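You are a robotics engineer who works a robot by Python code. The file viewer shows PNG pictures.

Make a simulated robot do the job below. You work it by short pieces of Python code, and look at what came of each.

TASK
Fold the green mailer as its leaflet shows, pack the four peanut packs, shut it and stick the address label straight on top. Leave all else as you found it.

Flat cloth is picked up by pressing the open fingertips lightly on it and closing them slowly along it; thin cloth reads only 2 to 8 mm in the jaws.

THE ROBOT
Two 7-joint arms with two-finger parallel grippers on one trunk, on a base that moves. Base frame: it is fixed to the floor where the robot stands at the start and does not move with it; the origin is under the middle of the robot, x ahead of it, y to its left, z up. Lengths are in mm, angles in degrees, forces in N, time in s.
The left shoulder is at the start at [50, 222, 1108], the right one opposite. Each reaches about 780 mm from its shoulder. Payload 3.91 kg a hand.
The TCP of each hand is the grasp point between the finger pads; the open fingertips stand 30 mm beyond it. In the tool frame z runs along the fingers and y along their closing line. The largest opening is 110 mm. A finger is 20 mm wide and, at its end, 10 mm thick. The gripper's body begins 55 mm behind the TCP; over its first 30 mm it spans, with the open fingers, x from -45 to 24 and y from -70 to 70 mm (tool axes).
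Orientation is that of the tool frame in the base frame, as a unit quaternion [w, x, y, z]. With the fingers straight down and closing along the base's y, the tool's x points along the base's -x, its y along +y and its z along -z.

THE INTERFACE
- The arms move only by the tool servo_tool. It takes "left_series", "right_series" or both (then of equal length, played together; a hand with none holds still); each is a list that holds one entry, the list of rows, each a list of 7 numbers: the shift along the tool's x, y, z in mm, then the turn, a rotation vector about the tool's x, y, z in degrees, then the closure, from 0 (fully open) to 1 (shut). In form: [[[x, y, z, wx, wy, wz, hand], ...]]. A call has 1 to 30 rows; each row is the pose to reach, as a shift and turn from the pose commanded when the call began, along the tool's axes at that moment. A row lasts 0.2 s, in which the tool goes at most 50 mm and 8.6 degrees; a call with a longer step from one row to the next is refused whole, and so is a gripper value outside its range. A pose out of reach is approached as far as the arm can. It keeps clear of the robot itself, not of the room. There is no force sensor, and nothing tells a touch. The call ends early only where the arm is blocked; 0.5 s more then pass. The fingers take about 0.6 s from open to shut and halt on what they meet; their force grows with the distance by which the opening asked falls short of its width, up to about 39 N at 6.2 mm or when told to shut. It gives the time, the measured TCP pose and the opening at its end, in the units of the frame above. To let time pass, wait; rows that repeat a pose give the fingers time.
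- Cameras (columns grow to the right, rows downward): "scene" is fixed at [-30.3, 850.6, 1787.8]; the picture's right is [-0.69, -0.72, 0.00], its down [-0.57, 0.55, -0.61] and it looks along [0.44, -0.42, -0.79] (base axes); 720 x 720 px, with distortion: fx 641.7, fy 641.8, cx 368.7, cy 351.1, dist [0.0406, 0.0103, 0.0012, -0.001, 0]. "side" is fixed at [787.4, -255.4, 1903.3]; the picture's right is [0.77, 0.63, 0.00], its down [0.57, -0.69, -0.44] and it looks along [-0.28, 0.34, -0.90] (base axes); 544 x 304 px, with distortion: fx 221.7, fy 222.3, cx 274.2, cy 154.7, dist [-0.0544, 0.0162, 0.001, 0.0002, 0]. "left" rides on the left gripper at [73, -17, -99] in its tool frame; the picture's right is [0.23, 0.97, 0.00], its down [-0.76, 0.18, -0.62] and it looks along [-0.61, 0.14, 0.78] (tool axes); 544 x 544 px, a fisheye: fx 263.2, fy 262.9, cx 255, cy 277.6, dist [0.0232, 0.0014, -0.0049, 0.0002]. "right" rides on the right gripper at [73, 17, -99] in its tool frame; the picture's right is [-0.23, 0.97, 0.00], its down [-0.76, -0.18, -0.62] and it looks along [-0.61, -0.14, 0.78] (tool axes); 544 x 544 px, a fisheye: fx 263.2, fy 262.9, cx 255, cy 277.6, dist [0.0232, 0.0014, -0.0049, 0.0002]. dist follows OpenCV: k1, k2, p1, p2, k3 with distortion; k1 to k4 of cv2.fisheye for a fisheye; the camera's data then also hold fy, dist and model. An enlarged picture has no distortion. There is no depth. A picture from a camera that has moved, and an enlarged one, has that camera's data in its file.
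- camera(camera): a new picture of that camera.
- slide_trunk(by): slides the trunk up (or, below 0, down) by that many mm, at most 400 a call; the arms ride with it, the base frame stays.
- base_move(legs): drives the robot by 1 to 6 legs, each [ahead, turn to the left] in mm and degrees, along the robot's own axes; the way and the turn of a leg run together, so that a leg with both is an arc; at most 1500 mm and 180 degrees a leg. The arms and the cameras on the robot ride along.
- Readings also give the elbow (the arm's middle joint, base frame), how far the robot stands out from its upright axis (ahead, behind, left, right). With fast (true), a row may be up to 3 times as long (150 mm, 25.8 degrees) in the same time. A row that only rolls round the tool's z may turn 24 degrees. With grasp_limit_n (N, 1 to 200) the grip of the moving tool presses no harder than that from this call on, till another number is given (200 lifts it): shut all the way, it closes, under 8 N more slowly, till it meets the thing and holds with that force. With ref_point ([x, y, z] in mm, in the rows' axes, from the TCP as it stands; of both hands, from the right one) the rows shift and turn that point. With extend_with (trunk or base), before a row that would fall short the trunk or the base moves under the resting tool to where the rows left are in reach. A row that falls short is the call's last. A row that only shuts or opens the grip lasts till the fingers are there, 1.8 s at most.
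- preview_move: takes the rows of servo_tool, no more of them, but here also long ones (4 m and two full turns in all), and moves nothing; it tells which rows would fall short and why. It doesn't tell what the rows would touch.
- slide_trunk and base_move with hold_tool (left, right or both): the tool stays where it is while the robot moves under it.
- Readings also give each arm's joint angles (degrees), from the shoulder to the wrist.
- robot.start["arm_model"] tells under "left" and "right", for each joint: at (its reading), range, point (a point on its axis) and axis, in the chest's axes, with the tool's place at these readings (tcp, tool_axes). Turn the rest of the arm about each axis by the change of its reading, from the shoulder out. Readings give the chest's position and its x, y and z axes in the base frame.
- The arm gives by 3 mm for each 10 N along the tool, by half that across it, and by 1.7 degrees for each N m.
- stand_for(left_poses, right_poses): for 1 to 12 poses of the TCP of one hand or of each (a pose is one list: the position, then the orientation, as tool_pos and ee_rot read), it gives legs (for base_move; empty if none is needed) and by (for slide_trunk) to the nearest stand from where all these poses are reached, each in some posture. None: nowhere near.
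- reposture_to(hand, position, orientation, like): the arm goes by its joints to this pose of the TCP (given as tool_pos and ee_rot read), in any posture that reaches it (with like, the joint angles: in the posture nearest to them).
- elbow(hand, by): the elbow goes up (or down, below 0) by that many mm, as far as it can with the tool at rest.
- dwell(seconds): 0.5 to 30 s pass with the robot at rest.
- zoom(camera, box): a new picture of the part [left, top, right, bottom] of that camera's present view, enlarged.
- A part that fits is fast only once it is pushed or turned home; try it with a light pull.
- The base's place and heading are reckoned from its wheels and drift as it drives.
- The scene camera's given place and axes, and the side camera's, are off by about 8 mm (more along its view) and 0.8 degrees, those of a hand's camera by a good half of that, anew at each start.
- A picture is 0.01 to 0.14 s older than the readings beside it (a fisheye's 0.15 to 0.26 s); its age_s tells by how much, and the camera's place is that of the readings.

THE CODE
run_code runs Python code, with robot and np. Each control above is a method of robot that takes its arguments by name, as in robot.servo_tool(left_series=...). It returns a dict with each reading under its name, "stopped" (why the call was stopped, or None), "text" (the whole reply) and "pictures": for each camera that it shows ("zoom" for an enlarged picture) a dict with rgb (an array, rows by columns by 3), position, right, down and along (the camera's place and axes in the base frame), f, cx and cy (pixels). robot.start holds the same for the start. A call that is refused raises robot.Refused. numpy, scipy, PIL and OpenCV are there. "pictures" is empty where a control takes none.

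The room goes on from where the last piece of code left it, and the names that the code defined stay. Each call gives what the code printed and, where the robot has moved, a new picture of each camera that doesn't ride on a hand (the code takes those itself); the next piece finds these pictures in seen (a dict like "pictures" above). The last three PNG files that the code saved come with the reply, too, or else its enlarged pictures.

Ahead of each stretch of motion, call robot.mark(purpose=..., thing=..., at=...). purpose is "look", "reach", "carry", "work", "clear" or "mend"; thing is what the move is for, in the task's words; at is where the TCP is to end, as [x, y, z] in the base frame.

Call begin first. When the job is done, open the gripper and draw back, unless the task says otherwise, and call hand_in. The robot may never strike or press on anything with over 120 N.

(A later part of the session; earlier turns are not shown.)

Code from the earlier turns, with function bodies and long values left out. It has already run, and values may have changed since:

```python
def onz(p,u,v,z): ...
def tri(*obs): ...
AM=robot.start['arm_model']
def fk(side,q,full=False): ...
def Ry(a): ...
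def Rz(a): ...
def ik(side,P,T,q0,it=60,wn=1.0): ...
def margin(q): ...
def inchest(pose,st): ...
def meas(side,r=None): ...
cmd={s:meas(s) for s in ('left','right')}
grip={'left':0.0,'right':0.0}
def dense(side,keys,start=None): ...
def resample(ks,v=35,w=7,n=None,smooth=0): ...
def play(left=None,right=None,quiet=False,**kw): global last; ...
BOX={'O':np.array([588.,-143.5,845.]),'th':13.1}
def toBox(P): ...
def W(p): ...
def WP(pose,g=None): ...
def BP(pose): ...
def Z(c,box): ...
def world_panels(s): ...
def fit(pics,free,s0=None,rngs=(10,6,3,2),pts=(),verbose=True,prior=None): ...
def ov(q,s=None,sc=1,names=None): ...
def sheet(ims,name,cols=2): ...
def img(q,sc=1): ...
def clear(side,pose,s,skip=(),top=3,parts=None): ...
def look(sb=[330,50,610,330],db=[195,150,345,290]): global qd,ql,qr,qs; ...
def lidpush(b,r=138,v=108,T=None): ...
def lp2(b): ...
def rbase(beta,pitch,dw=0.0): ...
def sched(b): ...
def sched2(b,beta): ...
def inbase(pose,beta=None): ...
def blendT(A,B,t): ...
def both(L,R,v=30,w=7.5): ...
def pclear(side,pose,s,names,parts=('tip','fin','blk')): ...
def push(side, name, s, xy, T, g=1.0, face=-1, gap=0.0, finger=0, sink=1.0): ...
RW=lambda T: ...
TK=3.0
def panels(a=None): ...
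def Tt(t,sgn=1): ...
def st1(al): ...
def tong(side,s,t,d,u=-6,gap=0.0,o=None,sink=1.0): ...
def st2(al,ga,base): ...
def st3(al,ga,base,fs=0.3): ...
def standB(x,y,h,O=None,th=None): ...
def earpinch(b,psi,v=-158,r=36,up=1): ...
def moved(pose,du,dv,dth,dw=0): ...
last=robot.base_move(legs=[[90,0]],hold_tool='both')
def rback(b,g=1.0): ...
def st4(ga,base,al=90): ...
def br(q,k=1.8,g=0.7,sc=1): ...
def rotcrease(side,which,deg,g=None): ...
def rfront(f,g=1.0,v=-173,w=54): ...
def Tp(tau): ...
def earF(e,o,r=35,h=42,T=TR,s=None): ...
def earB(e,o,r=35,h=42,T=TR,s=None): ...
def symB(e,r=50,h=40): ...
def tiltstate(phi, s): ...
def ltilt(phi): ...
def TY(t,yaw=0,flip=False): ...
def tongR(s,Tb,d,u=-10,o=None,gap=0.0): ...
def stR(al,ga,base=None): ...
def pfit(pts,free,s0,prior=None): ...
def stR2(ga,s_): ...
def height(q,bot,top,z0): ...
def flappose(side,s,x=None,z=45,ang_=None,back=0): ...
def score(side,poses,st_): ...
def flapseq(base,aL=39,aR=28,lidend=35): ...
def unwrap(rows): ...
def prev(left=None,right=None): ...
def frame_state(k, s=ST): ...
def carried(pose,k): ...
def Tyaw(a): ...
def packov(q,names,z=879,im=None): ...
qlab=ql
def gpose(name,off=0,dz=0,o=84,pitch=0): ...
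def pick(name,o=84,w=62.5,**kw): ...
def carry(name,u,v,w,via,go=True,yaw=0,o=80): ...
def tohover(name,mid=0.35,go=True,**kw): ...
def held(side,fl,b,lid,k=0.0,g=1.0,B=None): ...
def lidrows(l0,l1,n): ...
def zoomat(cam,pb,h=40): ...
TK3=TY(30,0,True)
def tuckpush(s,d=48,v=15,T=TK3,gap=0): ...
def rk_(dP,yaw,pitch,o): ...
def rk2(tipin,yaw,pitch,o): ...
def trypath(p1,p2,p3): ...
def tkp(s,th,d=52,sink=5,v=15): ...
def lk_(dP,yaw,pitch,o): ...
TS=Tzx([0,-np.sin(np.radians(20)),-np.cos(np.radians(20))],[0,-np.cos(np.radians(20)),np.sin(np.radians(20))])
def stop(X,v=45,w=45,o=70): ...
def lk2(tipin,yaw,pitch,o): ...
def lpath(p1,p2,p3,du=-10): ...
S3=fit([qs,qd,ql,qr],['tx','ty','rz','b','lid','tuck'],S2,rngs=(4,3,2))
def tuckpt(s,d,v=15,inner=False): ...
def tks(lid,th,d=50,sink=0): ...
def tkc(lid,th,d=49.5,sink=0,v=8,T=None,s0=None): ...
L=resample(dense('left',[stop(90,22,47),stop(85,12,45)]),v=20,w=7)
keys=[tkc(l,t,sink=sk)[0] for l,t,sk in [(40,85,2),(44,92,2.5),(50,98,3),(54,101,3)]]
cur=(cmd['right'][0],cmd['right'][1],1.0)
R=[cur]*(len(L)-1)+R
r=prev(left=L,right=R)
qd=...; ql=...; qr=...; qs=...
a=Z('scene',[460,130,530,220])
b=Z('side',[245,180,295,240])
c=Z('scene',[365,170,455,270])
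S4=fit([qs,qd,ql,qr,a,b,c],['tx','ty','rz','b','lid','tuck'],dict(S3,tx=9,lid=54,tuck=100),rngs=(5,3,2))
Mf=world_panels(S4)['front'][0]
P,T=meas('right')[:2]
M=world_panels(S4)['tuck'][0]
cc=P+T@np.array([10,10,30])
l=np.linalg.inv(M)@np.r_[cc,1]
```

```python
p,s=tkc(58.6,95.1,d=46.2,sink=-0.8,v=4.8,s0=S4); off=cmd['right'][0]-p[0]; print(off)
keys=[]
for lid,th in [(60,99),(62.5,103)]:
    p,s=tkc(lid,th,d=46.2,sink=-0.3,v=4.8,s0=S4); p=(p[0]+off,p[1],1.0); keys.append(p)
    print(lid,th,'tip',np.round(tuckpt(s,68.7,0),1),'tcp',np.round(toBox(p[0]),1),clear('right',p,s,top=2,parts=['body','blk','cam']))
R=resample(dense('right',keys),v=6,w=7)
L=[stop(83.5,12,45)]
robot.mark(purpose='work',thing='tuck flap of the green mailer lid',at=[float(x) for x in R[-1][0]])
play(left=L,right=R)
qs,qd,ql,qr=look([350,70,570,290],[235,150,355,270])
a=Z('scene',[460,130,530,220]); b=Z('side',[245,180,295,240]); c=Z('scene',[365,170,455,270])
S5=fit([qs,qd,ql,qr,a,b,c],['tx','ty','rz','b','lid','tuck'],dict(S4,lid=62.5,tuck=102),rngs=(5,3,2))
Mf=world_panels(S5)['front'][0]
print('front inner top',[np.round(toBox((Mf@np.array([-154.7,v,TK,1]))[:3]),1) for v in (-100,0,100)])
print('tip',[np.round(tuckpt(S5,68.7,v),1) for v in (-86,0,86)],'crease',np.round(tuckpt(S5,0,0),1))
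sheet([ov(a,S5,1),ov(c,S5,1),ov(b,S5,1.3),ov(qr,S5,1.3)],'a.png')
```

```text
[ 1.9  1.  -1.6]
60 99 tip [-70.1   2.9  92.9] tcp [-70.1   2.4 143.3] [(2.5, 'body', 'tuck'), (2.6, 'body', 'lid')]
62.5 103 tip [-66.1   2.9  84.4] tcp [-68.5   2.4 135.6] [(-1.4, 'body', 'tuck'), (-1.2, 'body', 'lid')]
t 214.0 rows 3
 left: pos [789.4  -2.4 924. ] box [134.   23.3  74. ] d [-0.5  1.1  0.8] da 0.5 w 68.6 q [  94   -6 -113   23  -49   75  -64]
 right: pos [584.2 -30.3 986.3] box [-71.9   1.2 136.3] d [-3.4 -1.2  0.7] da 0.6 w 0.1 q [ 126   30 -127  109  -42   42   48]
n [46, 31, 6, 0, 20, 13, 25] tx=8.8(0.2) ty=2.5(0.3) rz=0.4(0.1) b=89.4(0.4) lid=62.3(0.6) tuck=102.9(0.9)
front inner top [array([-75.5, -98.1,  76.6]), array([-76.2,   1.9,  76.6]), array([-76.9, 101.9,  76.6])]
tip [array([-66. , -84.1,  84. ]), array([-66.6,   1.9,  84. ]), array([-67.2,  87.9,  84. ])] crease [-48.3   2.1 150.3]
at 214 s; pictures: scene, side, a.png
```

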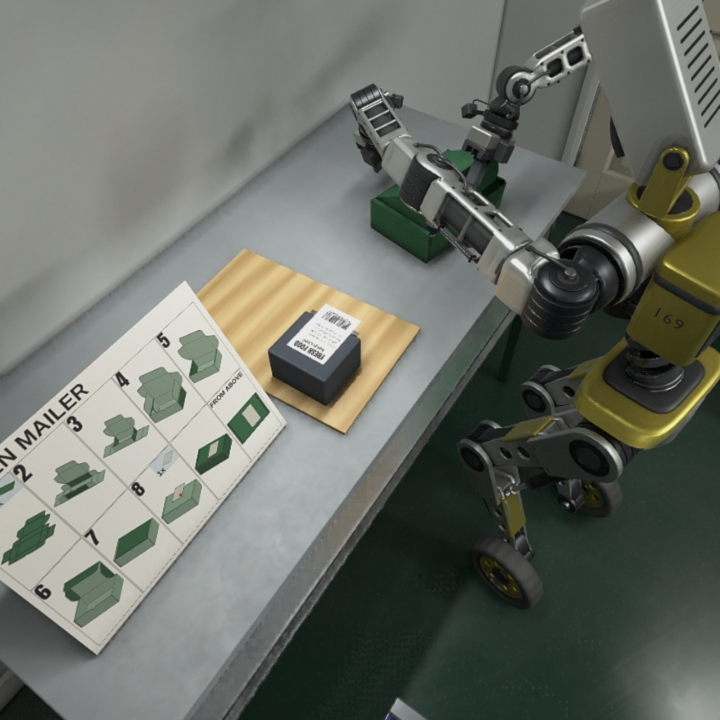

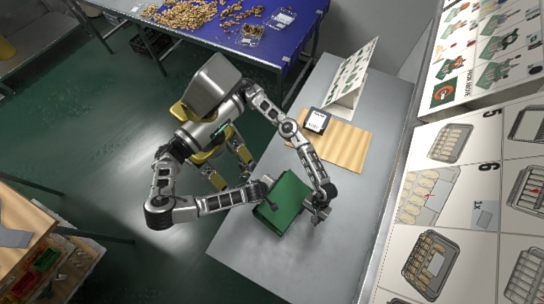

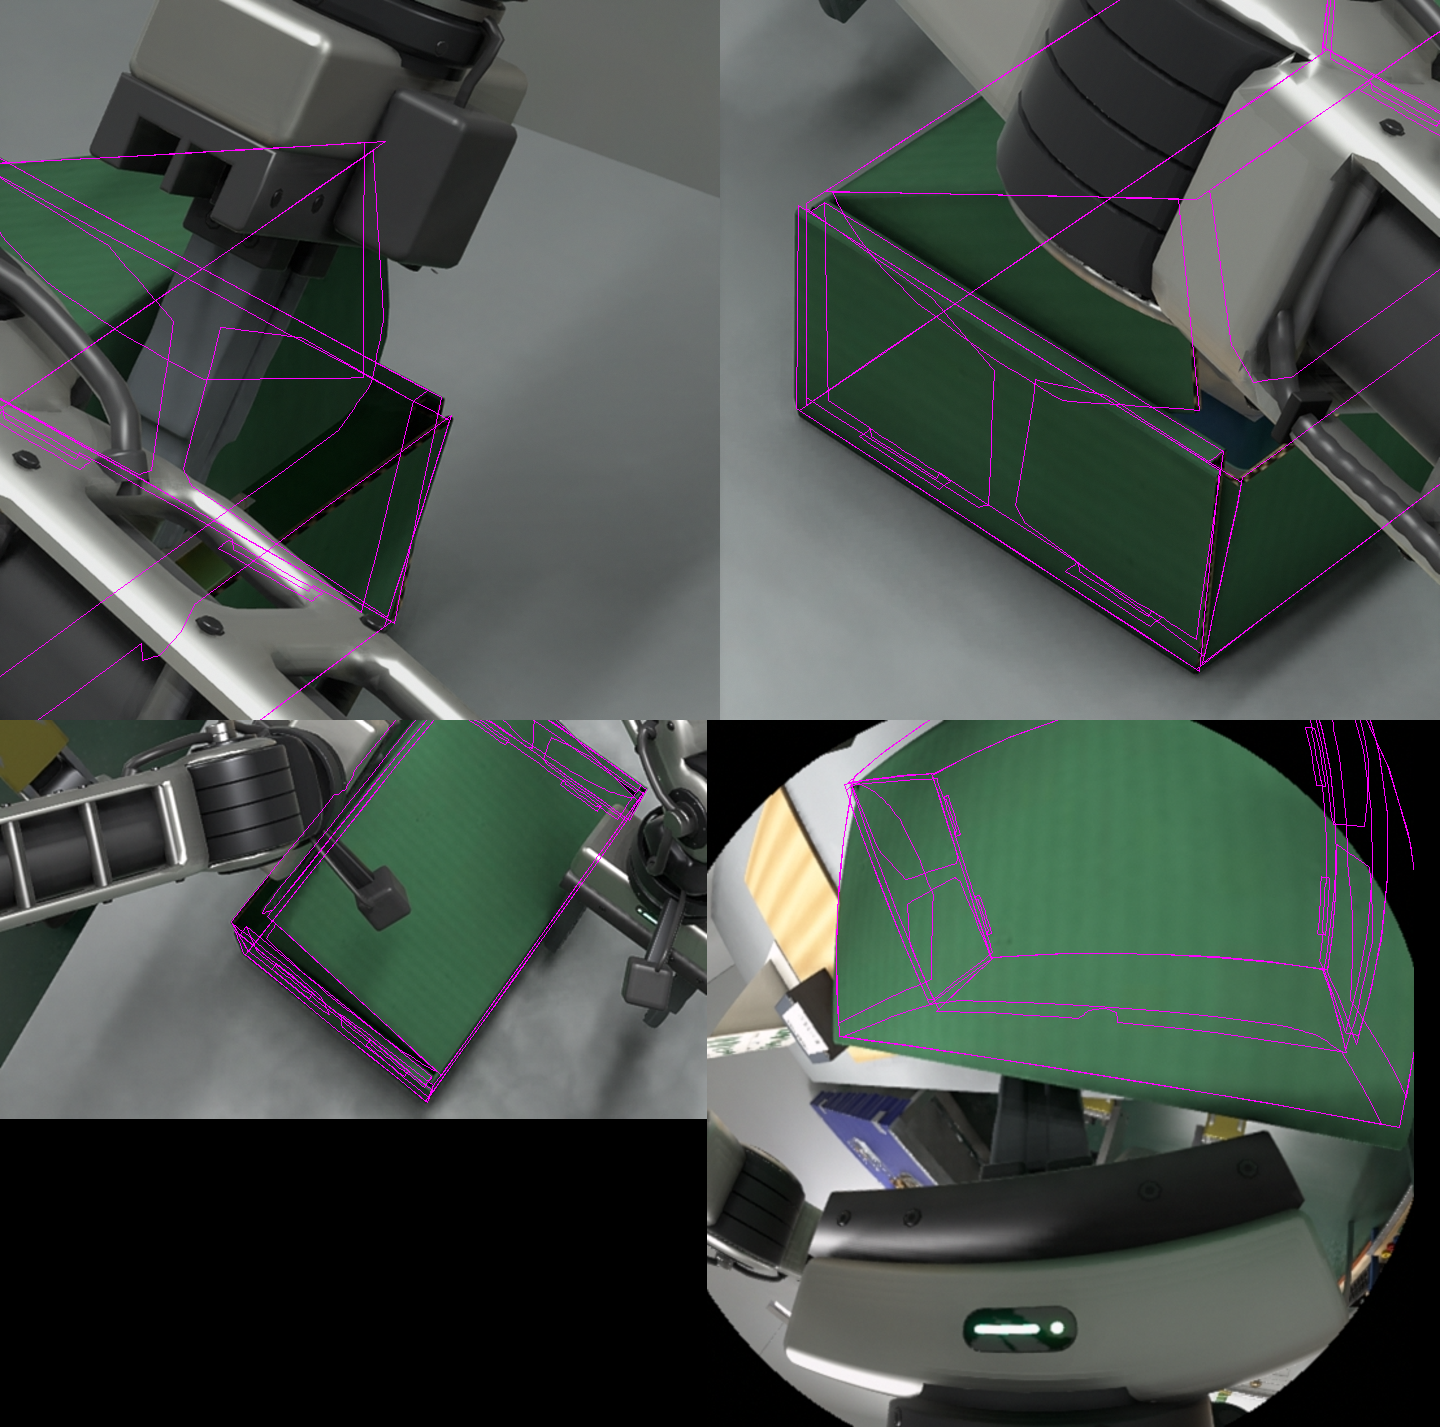

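```python
P,T=meas('right'); M=world_panels(S5)['tuck'][0]
cc=P+T@np.array([10,10,30]); l=(np.linalg.inv(M)@np.r_[cc,1])[:3]-[308.8,0,0]; print(np.round(toBox(cc),1),np.round(l,1))
p,s=tkc(S5['lid'],S5['tuck'],d=l[0],sink=l[2],v=l[1],s0=S5); off=cmd['right'][0]-p[0]; print(off)
keys=[]
for lid,th in [(65.5,102.7),(68.5,101.5),(72,99)]:
    p,s=tkc(lid,th,d=l[0],sink=l[2],v=l[1],s0=S5); pp=(p[0]+off,p[1],1.0); keys.append(pp)
    print(lid,th,'tip',np.round(tuckpt(s,68.7,0),1),'crease',np.round(tuckpt(s,0,0),1),'tcp',np.round(toBox(pp[0]),1),clear('right',p,s,top=2,parts=['body','blk','cam']),clear('right',p,s,skip=['tuck'],top=1,parts=['tip']))
R=resample(dense('right',keys),v=7,w=7)
if clear('right',p,s,skip=['tuck'],top=1,parts=['tip'])[0][0]>1:
    robot.mark(purpose='work',thing='tuck flap of the green mailer lid',at=[float(x) for x in R[-1][0]])
    play(right=R)
    qs,qd,ql,qr=look([350,70,570,290],[235,150,355,270])
    a=Z('scene',[460,130,530,220]); b=Z('side',[245,180,295,240]); c=Z('scene',[365,170,455,270])
    S6=fit([qs,qd,ql,qr,a,b,c],['tx','ty','rz','b','lid','tuck'],dict(S5,lid=72,tuck=99),rngs=(5,3,2))
    print('tip',[np.round(tuckpt(S6,68.7,v),1) for v in (-86,0,86)],'crease',np.round(tuckpt(S6,0,0),1))
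    sheet([img(a),ov(c,S6,1),ov(b,S6,1.3),ov(qr,S6,1.3)],'a.png')
```

```text
[-62.2   7.6 105.2] [47.1  5.6 -1.4]
[ 3.7  1.3 -0.6]
65.5 102.7 tip [-67.    1.9  75.3] crease [-52.2   2.  142.4] tcp [-70.1   2.4 127.1] [(-1.2, 'body', 'tuck'), (-0.9, 'body', 'lid')] [(19.3, 'tip-', 'lid')]
68.5 101.5 tip [-68.1   1.9  67.5] crease [-55.5   2.  135. ] tcp [-71.8   2.4 119.3] [(-1.6, 'body', 'tuck'), (-1.2, 'body', 'lid')] [(12.0, 'tip+', 'front')]
72 99 tip [-70.2   1.9  58.4] crease [-58.8   2.  126.1] tcp [-74.3   2.3 110.3] [(-1.7, 'body', 'tuck'), (-1.4, 'body', 'lid')] [(4.1, 'tip+', 'front')]
t 215.1 rows 4
 left: pos [792.6  -1.6 925. ] box [137.2  24.1  75. ] d [2.7 1.8 1.8] da 0.5 w 68.5 q [  94   -6 -113   23  -49   76  -64]
 right: pos [578.2 -32.  960.6] box [-77.9  -0.3 110.6] d [-3.6 -2.7  0.3] da 0.7 w 0.1 q [ 126   28 -131  111  -44   36   49]
n [42, 37, 8, 1, 16, 19, 26] tx=10.2(0.2) ty=2.1(0.4) rz=2.1(0.1) b=90.8(0.5) lid=73.7(3.4) tuck=91.7(8.9)
tip [array([-74.7, -87.1,  51.7]), array([-77.9,  -1.1,  51.7]), array([-81. ,  84.8,  51.7])] crease [-61.5  -0.5 118.4]
at 215 s; pictures: scene, side, a.png
```

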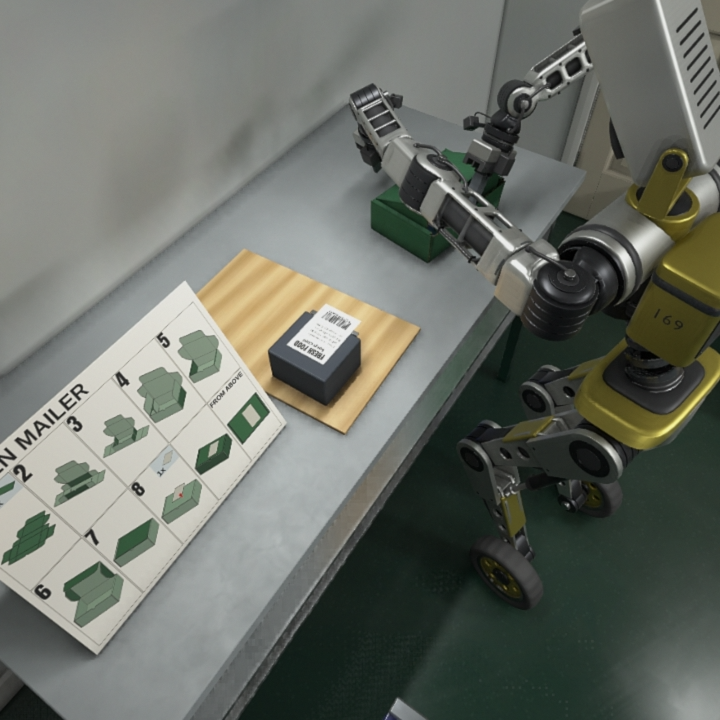

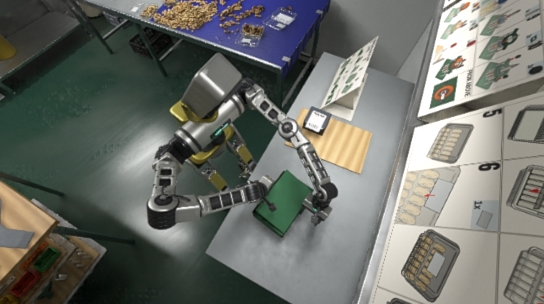

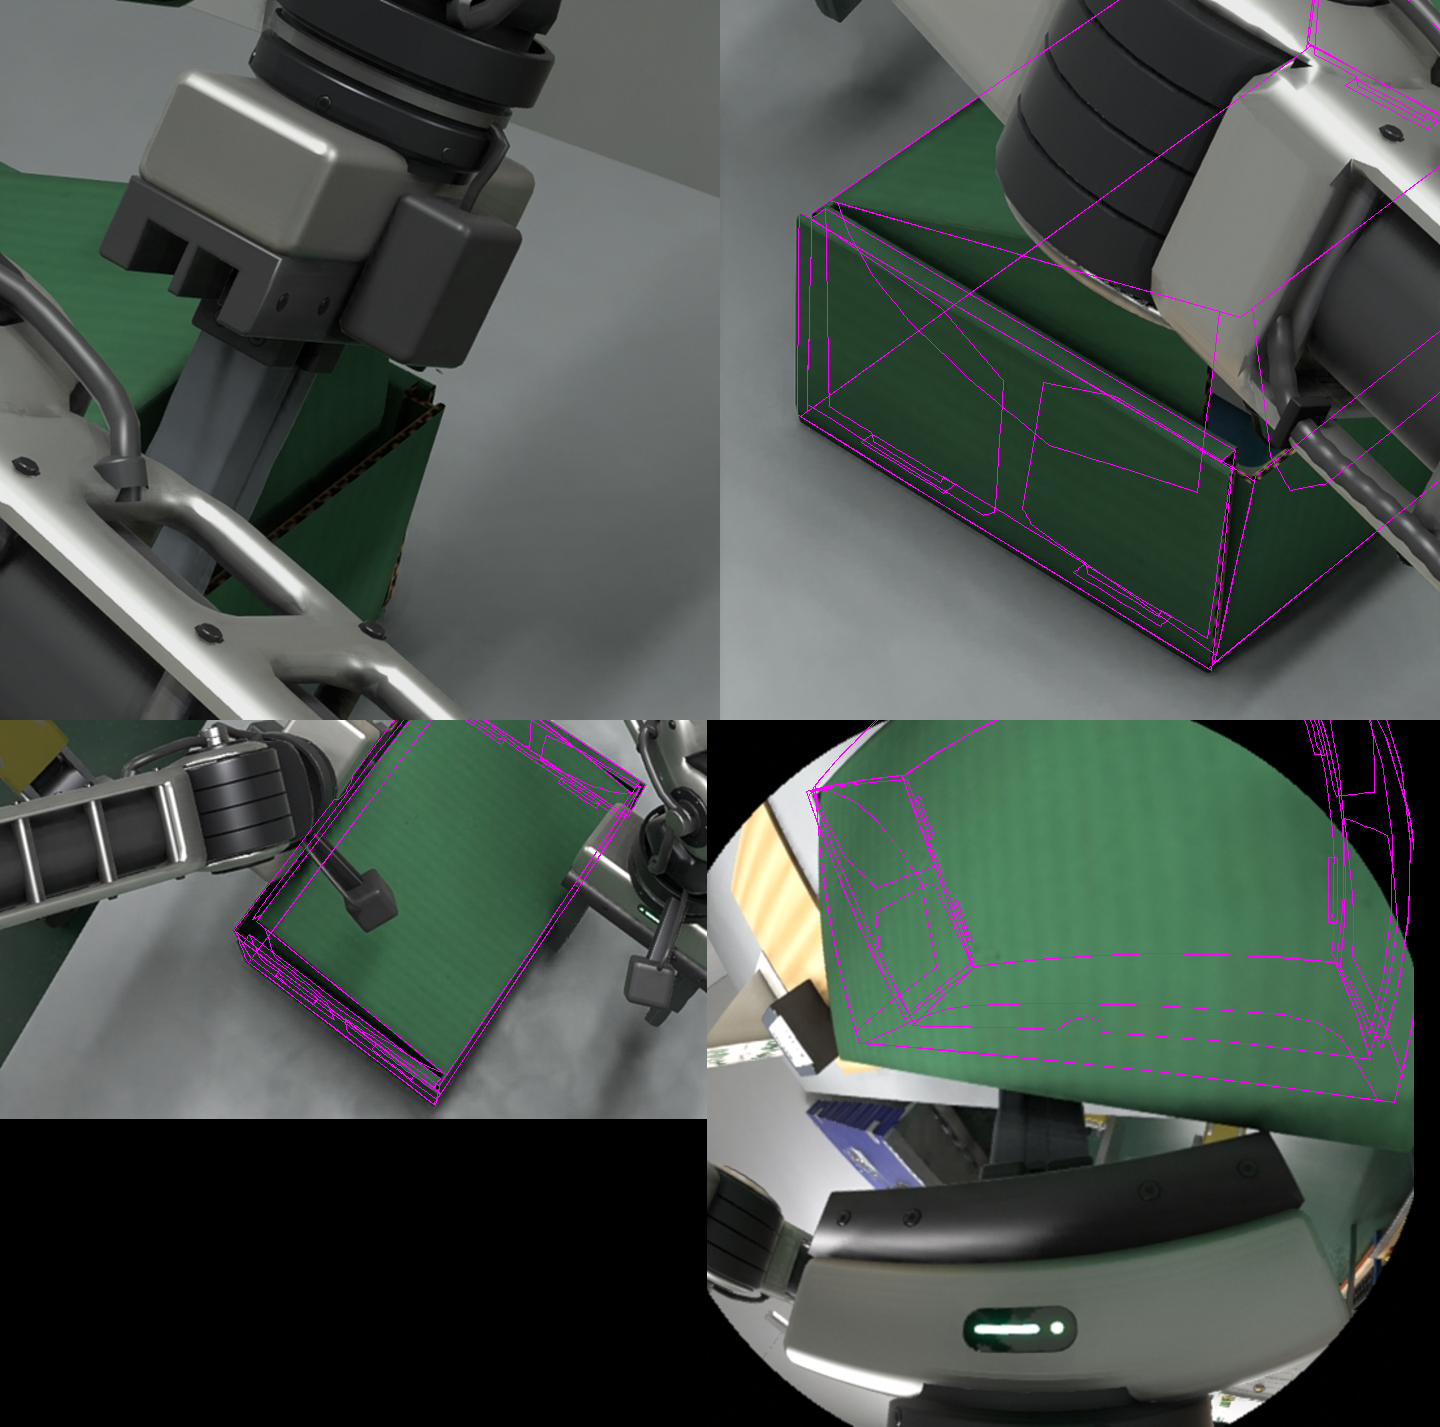

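```python
S6=fit([qs,qd,ql,qr,a,b,c],['tx','ty','rz','b','lid'],dict(S6,lid=70,tuck=101),rngs=(4,3,2))
print('tip',[np.round(tuckpt(S6,68.7,v),1) for v in (-86,0,86)],'crease',np.round(tuckpt(S6,0,0),1))
a2=Z('scene',[478,160,512,205]); c2=Z('scene',[405,215,445,255])
sheet([br(a2) if False else img(a2),ov(a2,S6,1),img(c2),ov(qr,S6,1.3)],'a.png')
for s in ('left','right'):
    print([ (j['range']) for j in robot.start['arm_model'][s]['joints']] if 'joints' in robot.start['arm_model'][s] else robot.start['arm_model'][s])
```

```text
n [41, 36, 8, 1, 16, 19, 26] tx=10.2(0.2) ty=2.1(0.4) rz=2.1(0.1) b=90.8(0.4) lid=69.8(0.6)
tip [array([-65.2, -86.8,  60.3]), array([-68.4,  -0.8,  60.3]), array([-71.5,  85.1,  60.3])] crease [-58.3  -0.5 128.3]
{'at': [91.33, 63.92, -65.83, 114.66, -78.18, 112.62, -126.73], 'range': [[-66.0, 170.0], [-23.0, 147.0], [-147.0, 147.0], [2.0, 144.0], [-164.0, 164.0], [-115.0, 115.0], [-172.0, 172.0]], 'point': [[50.0, 157.8, 0.0], [50.0, 222.2, 0.0], [89.2, 302.4, 0.9], [197.0, 481.5, 11.6], [262.6, 426.4, 50.9], [370.9, 281.6, 126.3], [370.8, 281.6, 71.3]], 'axis': [[0.0, -1.0, 0.0], [-0.0233, 0.0, 0.9997], [-0.4394, -0.8982, -0.0102], [0.3889, -0.18, -0.9035], [-0.5526, 0.7392, -0.3851], [0.8012, 0.5984, -0.001], [0.0005, 0.0011, 1.0]], 'slides': [False, False, False, False, False, False, False], 'tcp': [370.8, 281.4, -63.7], 'tool_axes': [[-1.0, -0.0004, 0.0005], [-0.0004, 1.0, -0.0011], [-0.0005, -0.0011, -1.0]]}
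{'at': [110.49, 22.49, -59.85, 111.59, -55.19, 115.16, -77.58], 'range': [[-66.0, 170.0], [-23.0, 147.0], [-147.0, 147.0], [2.0, 144.0], [-164.0, 164.0], [-115.0, 115.0], [-172.0, 172.0]], 'point': [[50.0, -157.8, 0.0], [50.0, -222.2, 0.0], [127.3, -256.4, 28.9], [310.2, -320.1, 108.0], [309.5, -239.9, 157.6], [271.5, -66.8, 241.0], [271.5, -66.8, 186.0]], 'axis': [[0.0, -1.0, 0.0], [0.3501, 0.0, -0.9367], [0.8655, -0.3826, 0.3234], [-0.4827, -0.464, 0.7428], [-0.1938, 0.8837, 0.4261], [-0.9768, -0.2142, -0.0001], [-0.0001, 0.0009, -1.0]], 'slides': [False, False, False, False, False, False, False], 'tcp': [271.5, -66.7, 51.0], 'tool_axes': [[-1.0, 0.0009, 0.0001], [0.0009, 1.0, 0.0009], [-0.0001, 0.0009, -1.0]]}
at 215 s; pictures: a.png
```

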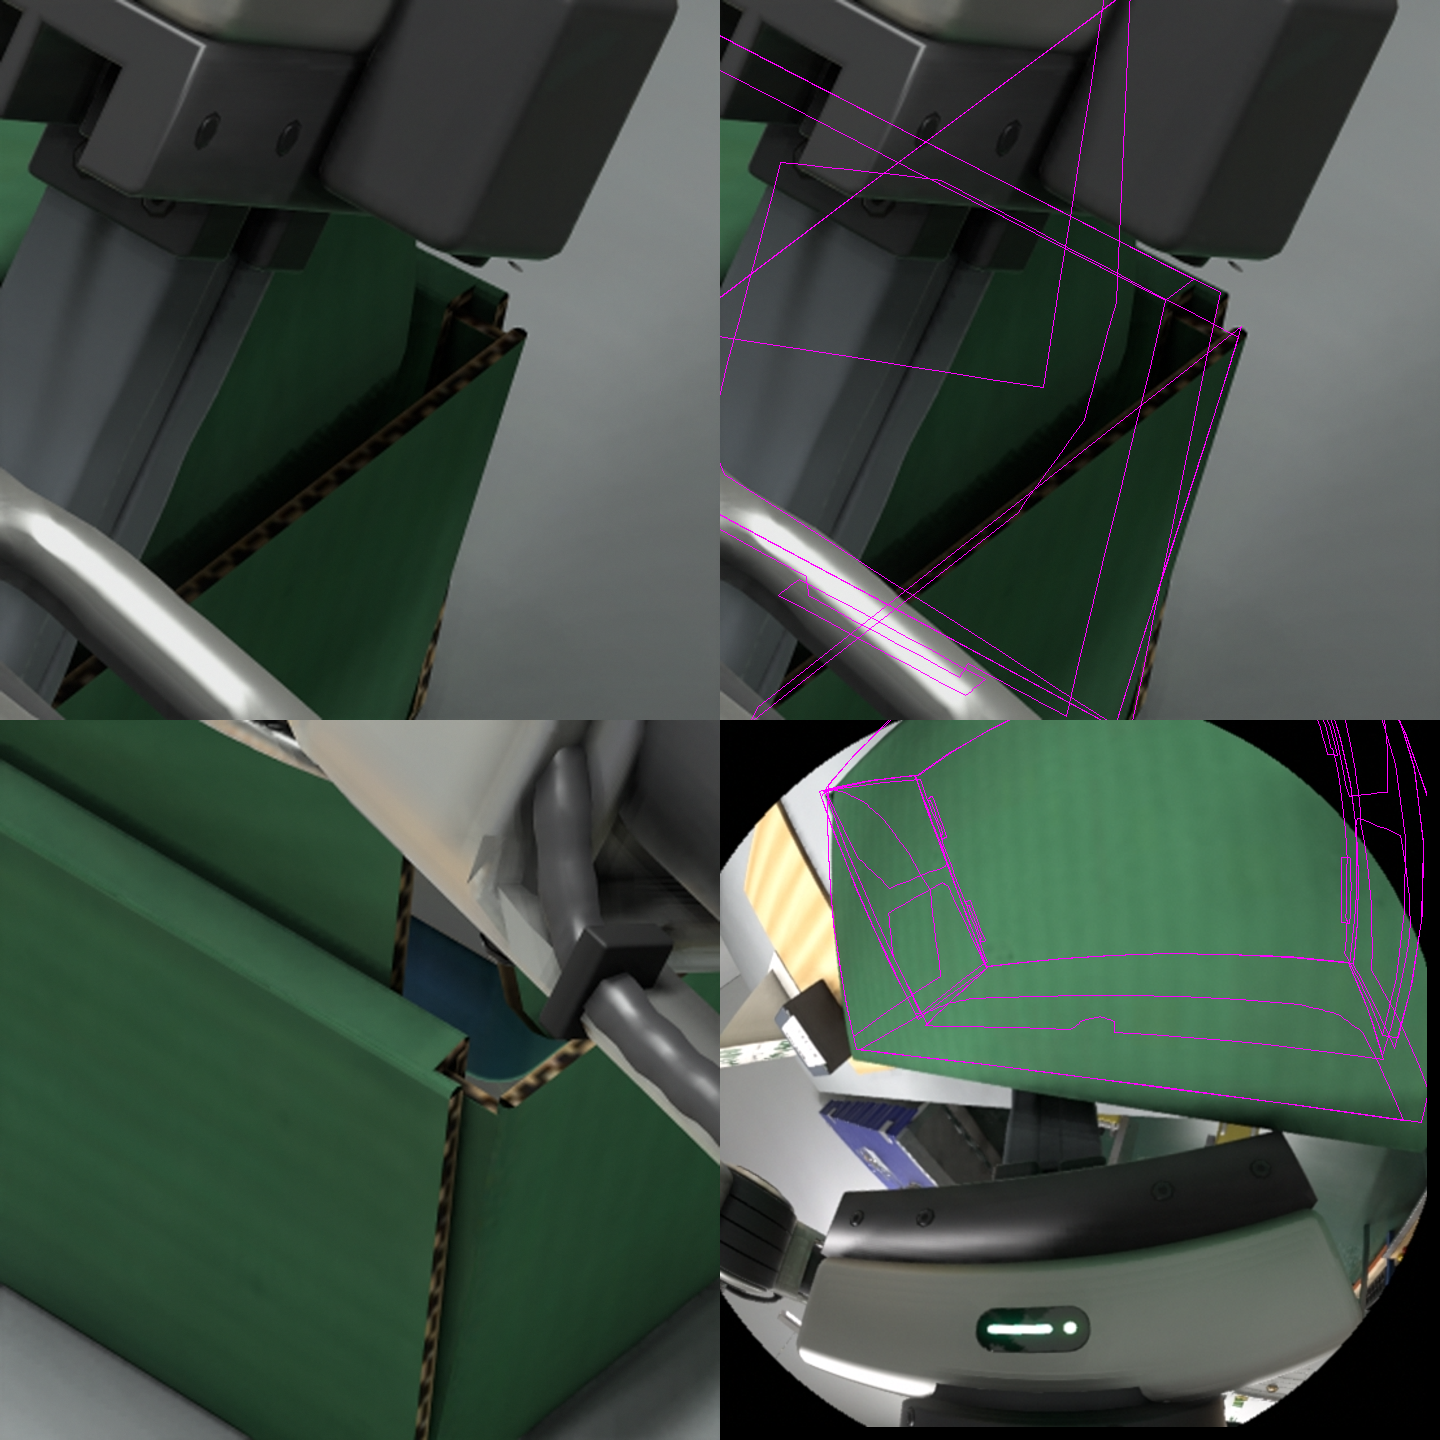

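```python
la=Z('scene',[260,290,375,410]); lb=Z('side',[295,100,340,142]); lc=Z('scene',[130,380,290,540])
sheet([img(la),img(lb),img(lc),img(qlab)],'a.png')
```

```text
at 215 s; pictures: a.png
```

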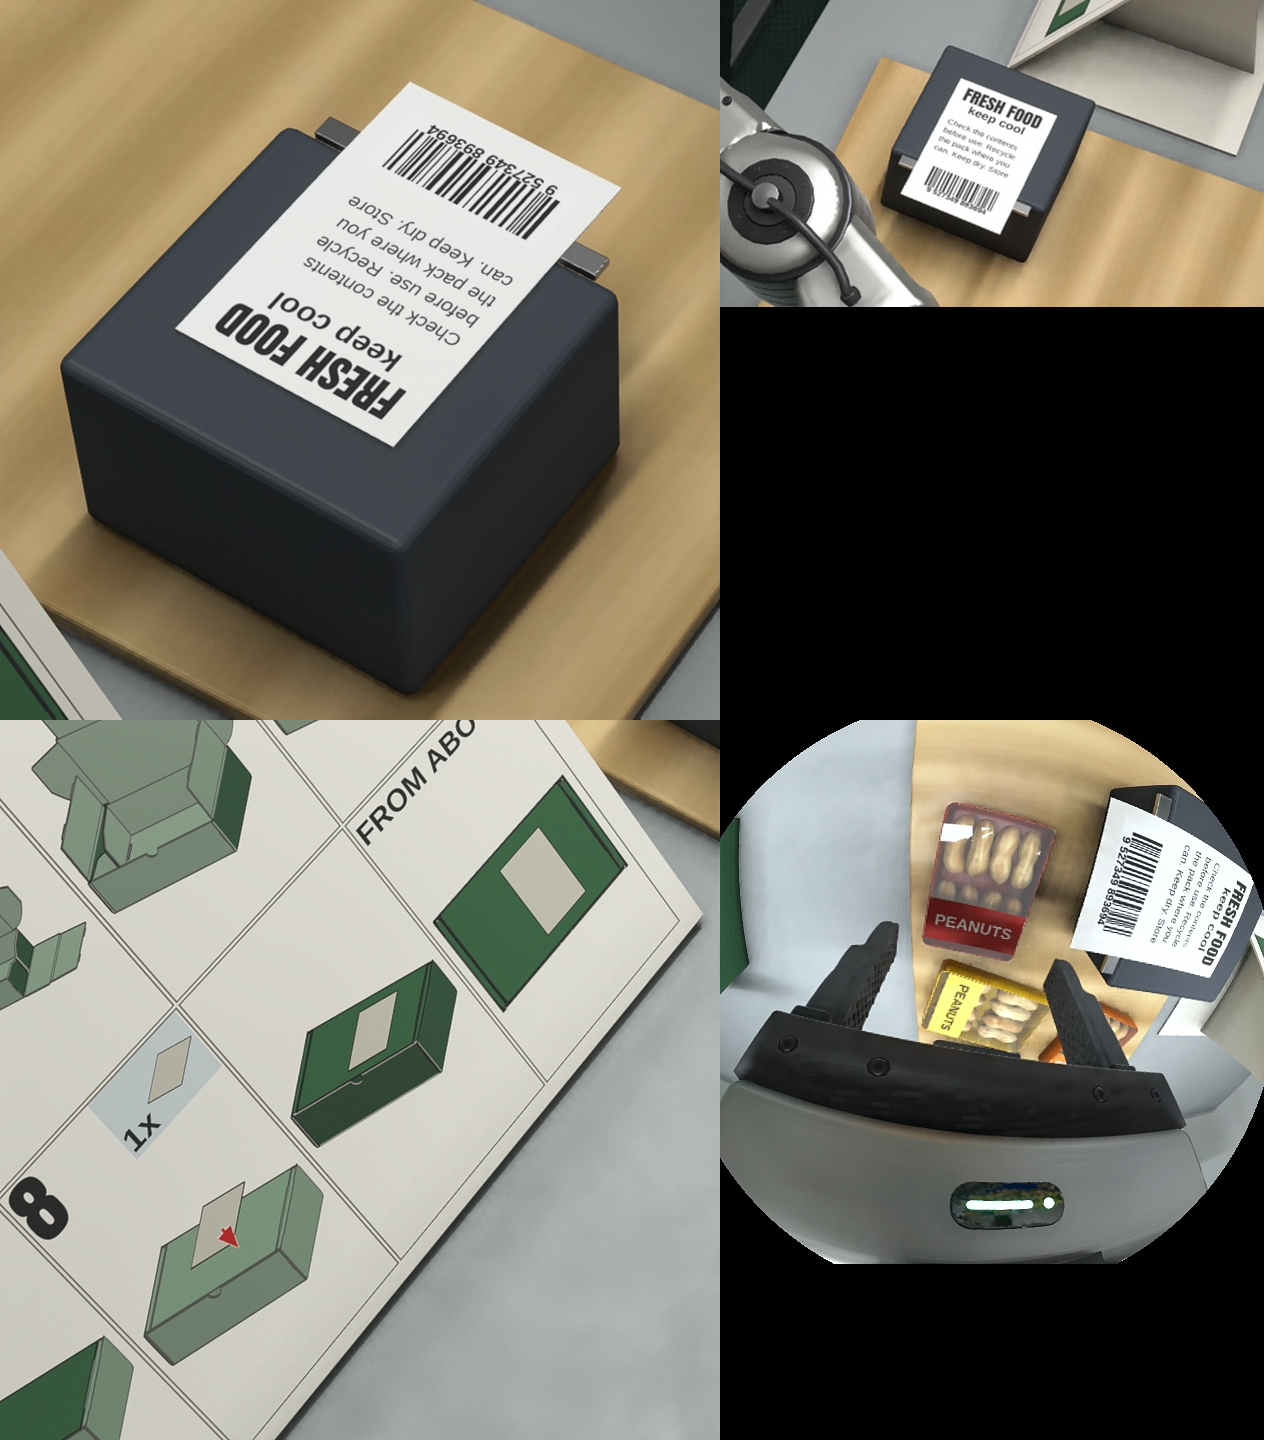

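```python
import cv2
def quad(q,c0,rng=5):
    g=cv2.GaussianBlur(np.asarray(q['rgb']).astype(np.float32)[:,:,2],(0,0),0.8)
    from scipy.ndimage import map_coordinates as mc
    c0=np.array(c0,float); cen=c0.mean(0); Ls=[]
    for i in range(4):
        a,b=c0[i],c0[(i+1)%4]; d=(b-a)/np.linalg.norm(b-a); n=np.array([-d[1],d[0]]); n*=np.sign(n@(a-cen))
        pts=[]
        for t in np.linspace(.06,.94,40):
            p=a+(b-a)*t; s=np.linspace(-rng,rng,41); v=mc(g,[p[1]+s*n[1],p[0]+s*n[0]],order=1); gr=-np.gradient(v); k=np.argmax(gr)
            w=np.clip(gr-gr[k]*.5,0,None); 
            if w.sum()>0: pts.append(p+n*(w@s/w.sum()))
        vx,vy,x0,y0=cv2.fitLine(np.array(pts,np.float32),cv2.DIST_HUBER,0,.01,.01).ravel(); Ls.append((np.array([x0,y0]),np.array([vx,vy])))
    out=[]
    for i in range(4):
        (p,d),(r,e)=Ls[i-1],Ls[i]; t=np.linalg.solve(np.c_[d,-e],r-p); out.append(p+d*t[0])
    return np.array(out)
ca=quad(la,[(410,82),(621,188),(394,446),(176,328)]); cb=quad(lb,[(285,234),(181,193),(241,78),(336,115)])
LC=[]
for i in range(4):
    X,e=tri((la,*ca[i]),(lb,*cb[i])); LC.append(X); print(np.round(X,1),e)
LC=np.array(LC); print([round(np.linalg.norm(LC[i]-LC[i-1]),1) for i in range(4)])
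for i,uv in zip(range(3),[(392,78),(351,228),(494,258)]):
    print(np.round(tri((la,*ca[i]),(lb,*cb[i]),(qlab,*uv))[0],1),tri((la,*ca[i]),(lb,*cb[i]),(qlab,*uv))[1],np.round(tri((la,*ca[i]),(qlab,*uv))[0],1),np.round(onz(qlab,*uv,928),1))
ax=(LC[2]+LC[3]-LC[0]-LC[1]); print('heading',np.degrees(np.arctan2(ax[1],ax[0])))
zl=LC[:,2].mean()
for nm,uv in [('barA',(331,118)),('barB',(609,260)),('bodyA',(287,128)),('bodyB',(617,292)),('bodyC',(402,548)),('bodyD',(62,364))]:
    print(nm,np.round(onz(la,*uv,zl-1),1))
print('bottom',np.round(onz(la,619,446,858.5),1),np.round(onz(la,410,694,858.5),1))
```

```text
[580.1 366.3 933.7] [0.0, 0.0]
[505.8 349.1 933.7] [0.2, 0.2]
[479.8 460.4 934.8] [0.2, 0.2]
[554.1 477.7 934.7] [0.2, 0.2]
[np.float64(114.4), np.float64(76.3), np.float64(114.3), np.float64(76.3)]
[554.6 358.2 949.3] [22.2, 28.3, 46.0] [536.2 360.7 961.1] [505.  350.6 928. ]
[528.8 344.9 949.7] [28.2, 19.4, 43.5] [544.5 349.  935. ] [582. 369. 928.]
[506.2 456.  940.4] [25.6, 23.7, 45.6] [521.5 458.6 929.6] [553.  491.9 928. ]
heading 103.1422578471813
barA [585.  392.6 933.2]
barB [488.4 370.3 933.2]
bodyA [591.  404.6 933.2]
bodyB [478.2 376.7 933.2]
bodyC [453.  480.5 933.2]
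bodyD [566.6 508.  933.2]
bottom [478.9 375.8 858.5] [455.3 480.3 858.5]
at 215 s; pictures: none, as the robot has not moved
```

```python
for i,uv in [(1,(392,78)),(0,(351,228)),(3,(494,258))]:
    X,e=tri((la,*ca[i]),(lb,*cb[i]),(qlab,*uv)); print(np.round(X,1),e,np.round(onz(qlab,*uv,933.7),1))
# label frame: origin at the middle of the free end, a = along the label, z up
LO=(LC[0]+LC[1])/2; LH=103.14
def relT(delta,cam):   # tool axes in label frame (x along label); cam=+1: camera on the hand's left
    z=np.array([np.cos(np.radians(delta)),np.sin(np.radians(delta)),0]); x=cam*np.array([-z[1],z[0],0]); return np.c_[x,np.cross(z,x),z]
def labpose(O,head,tilt,delta,cam,ov_=18,lat=0):
    R=Rz(head)@Ry(tilt); T=R@relT(delta,cam); tip=O+R@np.array([ov_,lat,0]); return tip-30*T[:,2],T
print(Ry(10)@np.array([1,0,0]))
cen=W(np.array([12.,2,78])); bh=BOX['th']+2.1
PO=cen-57.15*np.array([np.cos(np.radians(bh)),np.sin(np.radians(bh)),0])+[0,0,16]
st=standB(180,1,0)
for side in ('left','right'):
  for cam in (1,-1):
    for dl in ((0,-20,-35) if side=='left' else (0,20)):
        print(side,'cam',cam,'delta',dl)
        best=[]
        for nm,ps in (('pick',labpose(LO,LH,6,dl,cam)),('place',labpose(PO,bh,10,dl,cam))):
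            P,T=inchest(BP(ps),st); rs=[]
            for q0 in (last[side+'_joint angles'],AM[side]['at'],[60,20,-60,90,0,0,0],[110,60,-100,90,60,-50,0],[40,10,0,90,-90,60,90],[40,10,0,90,90,-60,-90]):
                q,e,a_,pts=ik(side,P,T,q0); rs.append((e+a_*3-margin(q)*0.1,e,a_,q,pts))
            rs.sort(key=lambda r:r[0]); _,e,a_,q,pts=rs[0]
            print('   ',nm,round(e,1),round(a_,1),round(margin(q)),np.round(q).astype(int),'el',np.round(pts[3]).astype(int))
```

```text
[506.1 348.8 933.3] [0.2, 0.6, 0.6] [506.7 348.2 933.7]
[580.2 366.1 933.5] [0.1, 0.2, 0.3] [580.1 365.7 933.7]
[553.3 478.  935.8] [0.0, 1.4, 1.3] [552.5 482.8 933.7]
[ 1.   0.  -0.2]
left cam 1 delta 0
    pick 0.0 0.0 11 [  16  -12   -2  104 -103 -103  -29] el [ 148  159 -275]
    place 0.0 0.0 19 [ 18  -4 -62 115 -56 -84 -38] el [ 148  186 -279]
left cam 1 delta -20
    pick 0.0 0.0 17 [  3  -6 -10 120 -92 -93 -31] el [  83  188 -295]
    place 0.0 0.0 17 [ 10   5 -51 127 -35 -62 -50] el [ 113  233 -291]
left cam 1 delta -35
    pick 0.0 0.0 13 [ -7   1 -12 131 -81 -85 -31] el [  31  224 -298]
    place 0.0 0.0 15 [  7  11 -40 129  -8 -48 -65] el [ 102  265 -291]
left cam -1 delta 0
    pick 0.0 0.0 10 [  16  -10   -3  104 -102 -105  151] el [ 148  167 -276]
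    place 0.0 0.0 14 [  9  -9 -56 115 -61 -75 137] el [ 108  161 -286]
left cam -1 delta -20
    pick 0.0 0.0 17 [  3  -6 -10 120 -91 -93 149] el [  83  190 -295]
    place 0.0 0.0 17 [  0  -4 -44 127 -34 -54 117] el [  64  187 -296]
left cam -1 delta -35
    pick 0.0 0.0 13 [ -8  -1 -11 131  98  82 -31] el [  29  213 -297]
    place 0.0 0.0 15 [  0   2 -34 129  -3 -47  99] el [  69  220 -298]
right cam 1 delta 0
    pick 0.0 0.0 1 [  81  -22 -113   51   29   32  150] el [314 -93 -51]
    place 0.0 0.0 14 [ -3  -4 -42 130 -46 -59 120] el [  49 -190 -297]
right cam 1 delta 20
    pick 200.4 15.3 0 [ 70 -23 -92   2 -15  80 168] el [300 -88 -90]
    place 0.0 0.0 9 [  4  17 -37 135 -12 -52 120] el [  88 -299 -286]
right cam -1 delta 0
    pick 0.0 0.0 3 [ 66 -20 -88  51 -25  32  -2] el [ 300 -103 -111]
    place 0.0 0.0 14 [  6   5 -48 130 -45 -68 -50] el [  94 -235 -295]
right cam -1 delta 20
    pick 200.8 15.3 0 [ 71 -23 -81   2 -25  80 -12] el [302 -88 -84]
    place 0.0 0.0 9 [ 55  42 -88 135 -22 -69  -3] el [ 242 -408 -133]
at 215 s; pictures: none, as the robot has not moved
```

```python
def toCh(ps,h,b=(180.8,1.0,1111.2)): return ps[0]-np.array(b)-[0,0,h],ps[1]
def ikw(side,ps,h,q0):
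    P,T=toCh(ps,h); q,e,a_,pts=ik(side,P,T,q0); return q,e,a_,pts+np.array([180.8,1.0,1111.2+h])
for h in (70,100,120):
  for dl in (0,-12,-25):
    print('h',h,'delta',dl)
    for nm,ps in (('pick',labpose(LO,LH,2,dl,-1)),('place',labpose(PO,bh,10,dl,-1))):
        for q0 in ([16,-10,-3,104,78,105,-29],[16,-10,-3,104,-102,-105,151]):
            q,e,a_,pts=ikw('left',ps,h,q0)
            print('   ',nm,round(e,1),round(a_,1),round(margin(q)),np.round(q).astype(int),'el',np.round(pts[3]).astype(int),'wr',np.round(pts[5]).astype(int))
print(robot.start['text'][:1500])
```

```text
h 70 delta 0
    pick 0.0 0.0 10 [ 10 -13   2  92  76 101 -12] el [303 155 900] wr [589 161 941]
    pick 0.0 0.0 5 [  10   -9   -2   92 -100 -105  167] el [304 175 896] wr [589 161 941]
    place 0.0 0.0 19 [  4  -4 -56 107 113  68 -30] el [262 185 887] wr [412 -44 979]
    place 0.0 0.0 16 [  0  -7 -53 107 -70 -62 148] el [241 170 888] wr [412 -44 979]
h 70 delta -12
    pick 0.0 0.0 14 [  2  -9  -5 102  82  95 -14] el [260 174 888] wr [543 155 941]
    pick 0.0 0.0 6 [  2  -6  -8 102 -96 -98 166] el [262 190 886] wr [543 155 940]
    place 0.0 0.0 27 [  3   4 -53 114 125  56 -34] el [257 225 884] wr [414   2 978]
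    place 0.0 0.0 18 [ -7  -5 -44 114 -57 -45 136] el [207 182 887] wr [414   2 978]
h 70 delta -25
    pick 0.0 0.0 19 [ -7  -4 -10 112  88  87 -14] el [213 200 884] wr [494 160 940]
    pick 0.0 0.0 6 [ -7  -2 -11 112 -91 -89 166] el [215 211 884] wr [494 160 940]
    place 0.0 0.0 24 [ 12  18 -58 119 140  50 -29] el [299 298 901] wr [427  50 976]
    place 0.0 0.0 23 [ -8   0 -38 119 -30 -34 117] el [203 209 884] wr [427  50 975]
h 100 delta 0
    pick 0.0 0.0 10 [ 10 -13   3  87  77 101  -6] el [301 155 929] wr [589 161 941]
    pick 0.0 1.2 0 [  10   -9   -2   87  -98 -106  172] el [301 178 925] wr [589 161 941]
    place 0.0 0.0 20 [  3  -3 -56 103 110  65 -24] el [256 190 916] wr [412 -44 979]
    place 0.0 0.0 16 [ -2  -7 -52 103 -73 -59 154] el [233 174 917] wr [412 -44 979]
h 100 delta -12
    pick 0.0 0.0 14 [ 1 -9 -4 97 82 95 -8] el [256 174 918] wr [543 155 941]
    pick 0.0 0.0 0 [  1  -6  -7  97 -95 -98 172] el [258 191 916] wr [543 155 940]
    place 0.0 0.0 27 [  1   4 -53 110 121  53 -28] el [249 230 914] wr [414   2 978]
    place 0.0 0.0 17 [-10  -6 -42 110 -62 -39 141] el [193 178 919] wr [414   2 978]
h 100 delta -25
    pick 0.0 0.0 19 [ -8  -4  -9 106  87  86  -8] el [209 201 915] wr [494 160 940]
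    pick 0.0 0.0 0 [ -8  -1 -11 106 -91 -89 172] el [211 213 914] wr [494 160 940]
    place 0.0 0.0 29 [  9  18 -57 114 135  46 -24] el [287 298 928] wr [427  50 976]
    place 0.0 0.0 21 [-11  -2 -35 114 -32 -27 117] el [189 204 916] wr [427  50 975]
h 120 delta 0
    pick 0.0 0.0 9 [ 10 -14   4  83  78 101  -2] el [301 155 949] wr [589 161 941]
    pick 0.0 5.2 0 [  10   -7   -3   83  -96 -107  172] el [301 183 944] wr [589 161 941]
    place 0.0 0.0 20 [  2  -3 -56  99 108  64 -20] el [253 193 935] wr [412 -44 979]
    place 0.0 0.0 14 [ -3  -6 -51  99 -76 -58 158] el [230 176 937] wr [412 -44 979]
h 120 delta -12
    pick 0.0 0.0 14 [ 1 -9 -4 93 82 94 -4] el [255 174 938] wr [543 155 941]
    pick 0.0 3.7 0 [  1  -5  -8  93 -93 -99 172] el [257 195 935] wr [543 155 941]
    place 0.0 0.0 28 [  1   5 -53 106 118  51 -24] el [245 232 933] wr [414   2 978]
    place 0.0 0.0 16 [-12  -7 -40 106 -66 -35 145] el [186 175 940] wr [414   2 978]
h 120 delta -25
    pick 0.0 0.0 19 [ -8  -4  -9 103  87  86  -4] el [208 201 935] wr [494 160 940]
    pick 0.0 3.6 0 [ -8  -1 -11 103 -91 -89 172] el [210 214 934] wr [494 160 940]
    place 0.0 0.0 33 [  7  17 -57 111 131  42 -21] el [278 296 946] wr [427  50 976]
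    place 0.0 0.0 20 [-13  -3 -33 111 -33 -22 118] el [181 198 938] wr [427  50 975]
time_s: 0.0
left_tool_pos: [371.1, 281.5, 1044.0]
left_ee_rot: [0.0, 0.0, 1.0, -0.001]
left_grip_width: 110.1
left_joint angles: [91.3, 63.9, -65.8, 114.7, -78.2, 112.6, -126.7]
left_elbow: [199.1, 481.1, 1118.6]
right_tool_pos: [271.2, -66.0, 1159.0]
right_ee_rot: [0.0, 0.001, 1.0, 0.001]
right_grip_width: 110.0
right_joint angles: [110.5, 22.5, -59.9, 111.6, -55.2, 115.2, -77.6]
right_elbow: [308.6, -321.1, 1215.9]
trunk travel left (down, up): [-350.0, 132.0]
robot x, y, heading: [3.5, -2.6, 0.2]
stands out: [419.0, 293.0, 550.0, 386.0]
chest position: [-0.4, -0.5, 1107.6]
chest axes: [[1.0, 0.0, 0.0], [0.0, 1.0, 0.0], [0.0, 0.0, 1.0]]
at 215 s; pictures: none, as the robot has not moved
```

```python
def lidp(s,lid,d=130,v=0,gap=0,T=None,g=1.0):
    s=dict(s,lid=lid); M=world_panels(s)['lid'][0]; T=RW(TK3) if T is None else T; n=-M[:3,2]
    c=(M@np.array([154.6+d,v,0,1]))[:3]; w=110*(1-g)/2+10
    cs=np.array([[x,y,30] for x in (-10,10) for y in (-w,w)])@T.T; low=(cs@n).min(); e=cs[np.abs(cs@n-low)<8].mean(0)
    P=c-e; P=P+n*(gap-((P-c)@n+low)); return (P,T,g)
Tr=cmd['right'][1]; c0=toBox(cmd['right'][0]); print(c0)
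def rb(u,v,w): return (W(np.array([u,v,w],float)),Tr,1.0)
lc=180-S6['b']
keys=[rb(c0[0]-9,c0[1],c0[2]+1),rb(c0[0]-16,c0[1],c0[2]+8),rb(-88,0,150),rb(-78,-2,174),rb(-58,-4,178),lidp(S6,70,gap=8),lidp(S6,76),lidp(S6,83),lidp(S6,lc,gap=0)]
for k in keys: print(np.round(toBox(k[0]),1),clear('right',k,dict(S6,lid=69,tuck=97),top=2))
R=resample(dense('right',keys[:2]),v=9,w=7); R+=resample(dense('right',keys[2:6],start=R[-1]),v=24,w=7,smooth=1); R+=resample(dense('right',keys[6:],start=R[-1]),v=12,w=7)
for k in R: print(np.round(toBox(k[0]),1),clear('right',k,dict(S6,lid=68,tuck=97),top=1))
print(clear('right',R[-1],dict(S6,lid=lc,tuck=90),top=4))
DL=-18; H=100
gO=1-30/110
pk=labpose(LO,LH,2,DL,-1); 
ap=(pk[0]-75*pk[1][:,2]+[0,0,45],pk[1],gO)
qa,e,a_,pts=ikw('left',ap,H,[-5,-7,-7,110,85,90,-8]); print(np.round(qa),e,a_,np.round(ap[0]))
for ex in ([140,60,100],[130,190,120]):
    ps=WP((np.array(ex,float),TS)); q0,e,a_,pts=ikw('left',ps,0,last['left_joint angles']); print('exit',ex,np.round(q0))
    for t in np.linspace(0,1,9):
        p,T,pts,ax=fk('left',q0+(qa-q0)*t,True); o=np.array([180.8,1,1111.2+H])
        print('  ',round(t,2),np.round(p+o),'wr',np.round(pts[5]+o),'el',np.round(pts[3]+o),'z',np.round(T[:,2],2))
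```

```text
[-74.3   2.3 110.3]
[-83.3   2.3 111.3] [(2.4, 'tip+', 'front'), (3.7, 'tip+', 'tuck')]
[-90.3   2.3 118.3] [(10.0, 'tip+', 'front'), (12.0, 'body', 'tuck')]
[-88.  -0. 150.] [(17.1, 'tip+', 'tuck'), (17.9, 'tip-', 'tuck')]
[-78.  -2. 174.] [(16.0, 'tip+', 'lid'), (16.0, 'tip+', 'tuck')]
[-58.  -4. 178.] [(15.5, 'tip+', 'lid'), (15.5, 'tip+', 'tuck')]
[-29.9  -5.8 162.6] [(5.7, 'tip+', 'lid'), (10.5, 'tip-', 'lid')]
[-37.   -6.  141.1] [(-5.9, 'tip+', 'lid'), (-5.5, 'tip-', 'lid')]
[-40.3  -6.1 124.4] [(-8.9, 'fin+', 'lid'), (-6.7, 'fin-', 'lid')]
[-41.4  -6.2 109.2] [(-9.5, 'fin+', 'lid'), (-8.7, 'fin-', 'lid')]
[-80.6   2.3 111. ] [(0.7, 'tip+', 'tuck')]
[-85.9   2.3 113.8] [(4.9, 'tip+', 'front')]
[-90.3   2.3 118.3] [(10.0, 'tip+', 'front')]
[-88.7   0.8 139.8] [(15.3, 'tip+', 'tuck')]
[-83.6  -0.9 160.7] [(15.5, 'tip+', 'tuck')]
[-69.7  -2.8 175.7] [(11.4, 'tip+', 'lid')]
[-48.9  -4.6 173. ] [(7.9, 'tip+', 'tuck')]
[-29.9  -5.8 162.6] [(3.3, 'tip+', 'lid')]
[-33.4  -5.9 152.2] [(-4.1, 'tip+', 'lid')]
[-36.8  -6.  141.8] [(-6.0, 'tip-', 'lid')]
[-39.   -6.1 131. ] [(-8.9, 'fin+', 'lid')]
[-40.6  -6.1 120.2] [(-9.0, 'fin-', 'lid')]
[-41.4  -6.2 109.2] [(-8.6, 'fin-', 'lid')]
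[(0.0, 'tip+', 'lid'), (5.1, 'tip-', 'lid'), (12.8, 'tip+', 'tuck'), (14.5, 'tip-', 'tuck')]
[ -1. -12. -18. 105.  76.  99. -16.] 1.2710574864626038e-13 2.981311806604956e-14 [530. 271. 982.]
exit [140, 60, 100] [ 92.   3. -91.  31. -70.  81. -62.]
   0.0 [ 794.   34. 1050.] wr [ 793.   99. 1229.] el [ 529.  217. 1222.] z [ 0.  -0.3 -0.9]
   0.12 [ 683.  -80. 1026.] wr [ 761.   42. 1148.] el [ 525.  207. 1164.] z [-0.4 -0.7 -0.6]
   0.25 [ 587. -139. 1071.] wr [ 717.   -2. 1093.] el [ 510.  198. 1109.] z [-0.7 -0.7 -0.1]
   0.38 [ 538. -134. 1146.] wr [ 672.  -30. 1060.] el [ 484.  189. 1057.] z [-0.7 -0.6  0.5]
   0.5 [ 538.  -76. 1204.] wr [ 632.  -40. 1043.] el [ 449.  181. 1012.] z [-0.5 -0.2  0.8]
   0.62 [ 565.   16. 1213.] wr [ 600.  -31. 1032.] el [405. 174. 974.] z [-0.2  0.2  0.9]
   0.75 [ 586.  117. 1166.] wr [ 574.   -6. 1022.] el [355. 167. 946.] z [0.1 0.7 0.8]
   0.88 [ 577.  206. 1080.] wr [ 547.   33. 1006.] el [300. 160. 928.] z [0.2 0.9 0.4]
   1.0 [530. 271. 982.] wr [514.  81. 988.] el [242. 153. 921.] z [ 0.1  1.  -0. ]
exit [130, 190, 120] [ 95.  25. -94.  49. -67.  83. -65.]
   0.0 [ 781.  164. 1070.] wr [ 779.  229. 1249.] el [ 508.  329. 1236.] z [ 0.  -0.3 -0.9]
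   0.12 [ 690.   32. 1047.] wr [ 761.  154. 1174.] el [ 516.  306. 1180.] z [-0.4 -0.6 -0.7]
   0.25 [ 599.  -45. 1082.] wr [ 725.   93. 1117.] el [ 509.  284. 1122.] z [-0.7 -0.7 -0.2]
   0.38 [ 542.  -61. 1148.] wr [ 683.   47. 1079.] el [ 489.  261. 1066.] z [-0.7 -0.6  0.4]
   0.5 [ 531.  -22. 1205.] wr [ 641.   21. 1057.] el [ 456.  239. 1016.] z [-0.6 -0.2  0.8]
   0.62 [ 551.   53. 1220.] wr [ 605.   13. 1042.] el [412. 217. 975.] z [-0.3  0.2  0.9]
   0.75 [ 575.  140. 1178.] wr [ 575.   22. 1029.] el [360. 195. 944.] z [-0.   0.6  0.8]
   0.88 [ 573.  218. 1089.] wr [ 547.   46. 1011.] el [302. 174. 926.] z [0.1 0.9 0.4]
   1.0 [530. 271. 982.] wr [514.  81. 988.] el [242. 153. 921.] z [ 0.1  1.  -0. ]
at 215 s; pictures: none, as the robot has not moved
```

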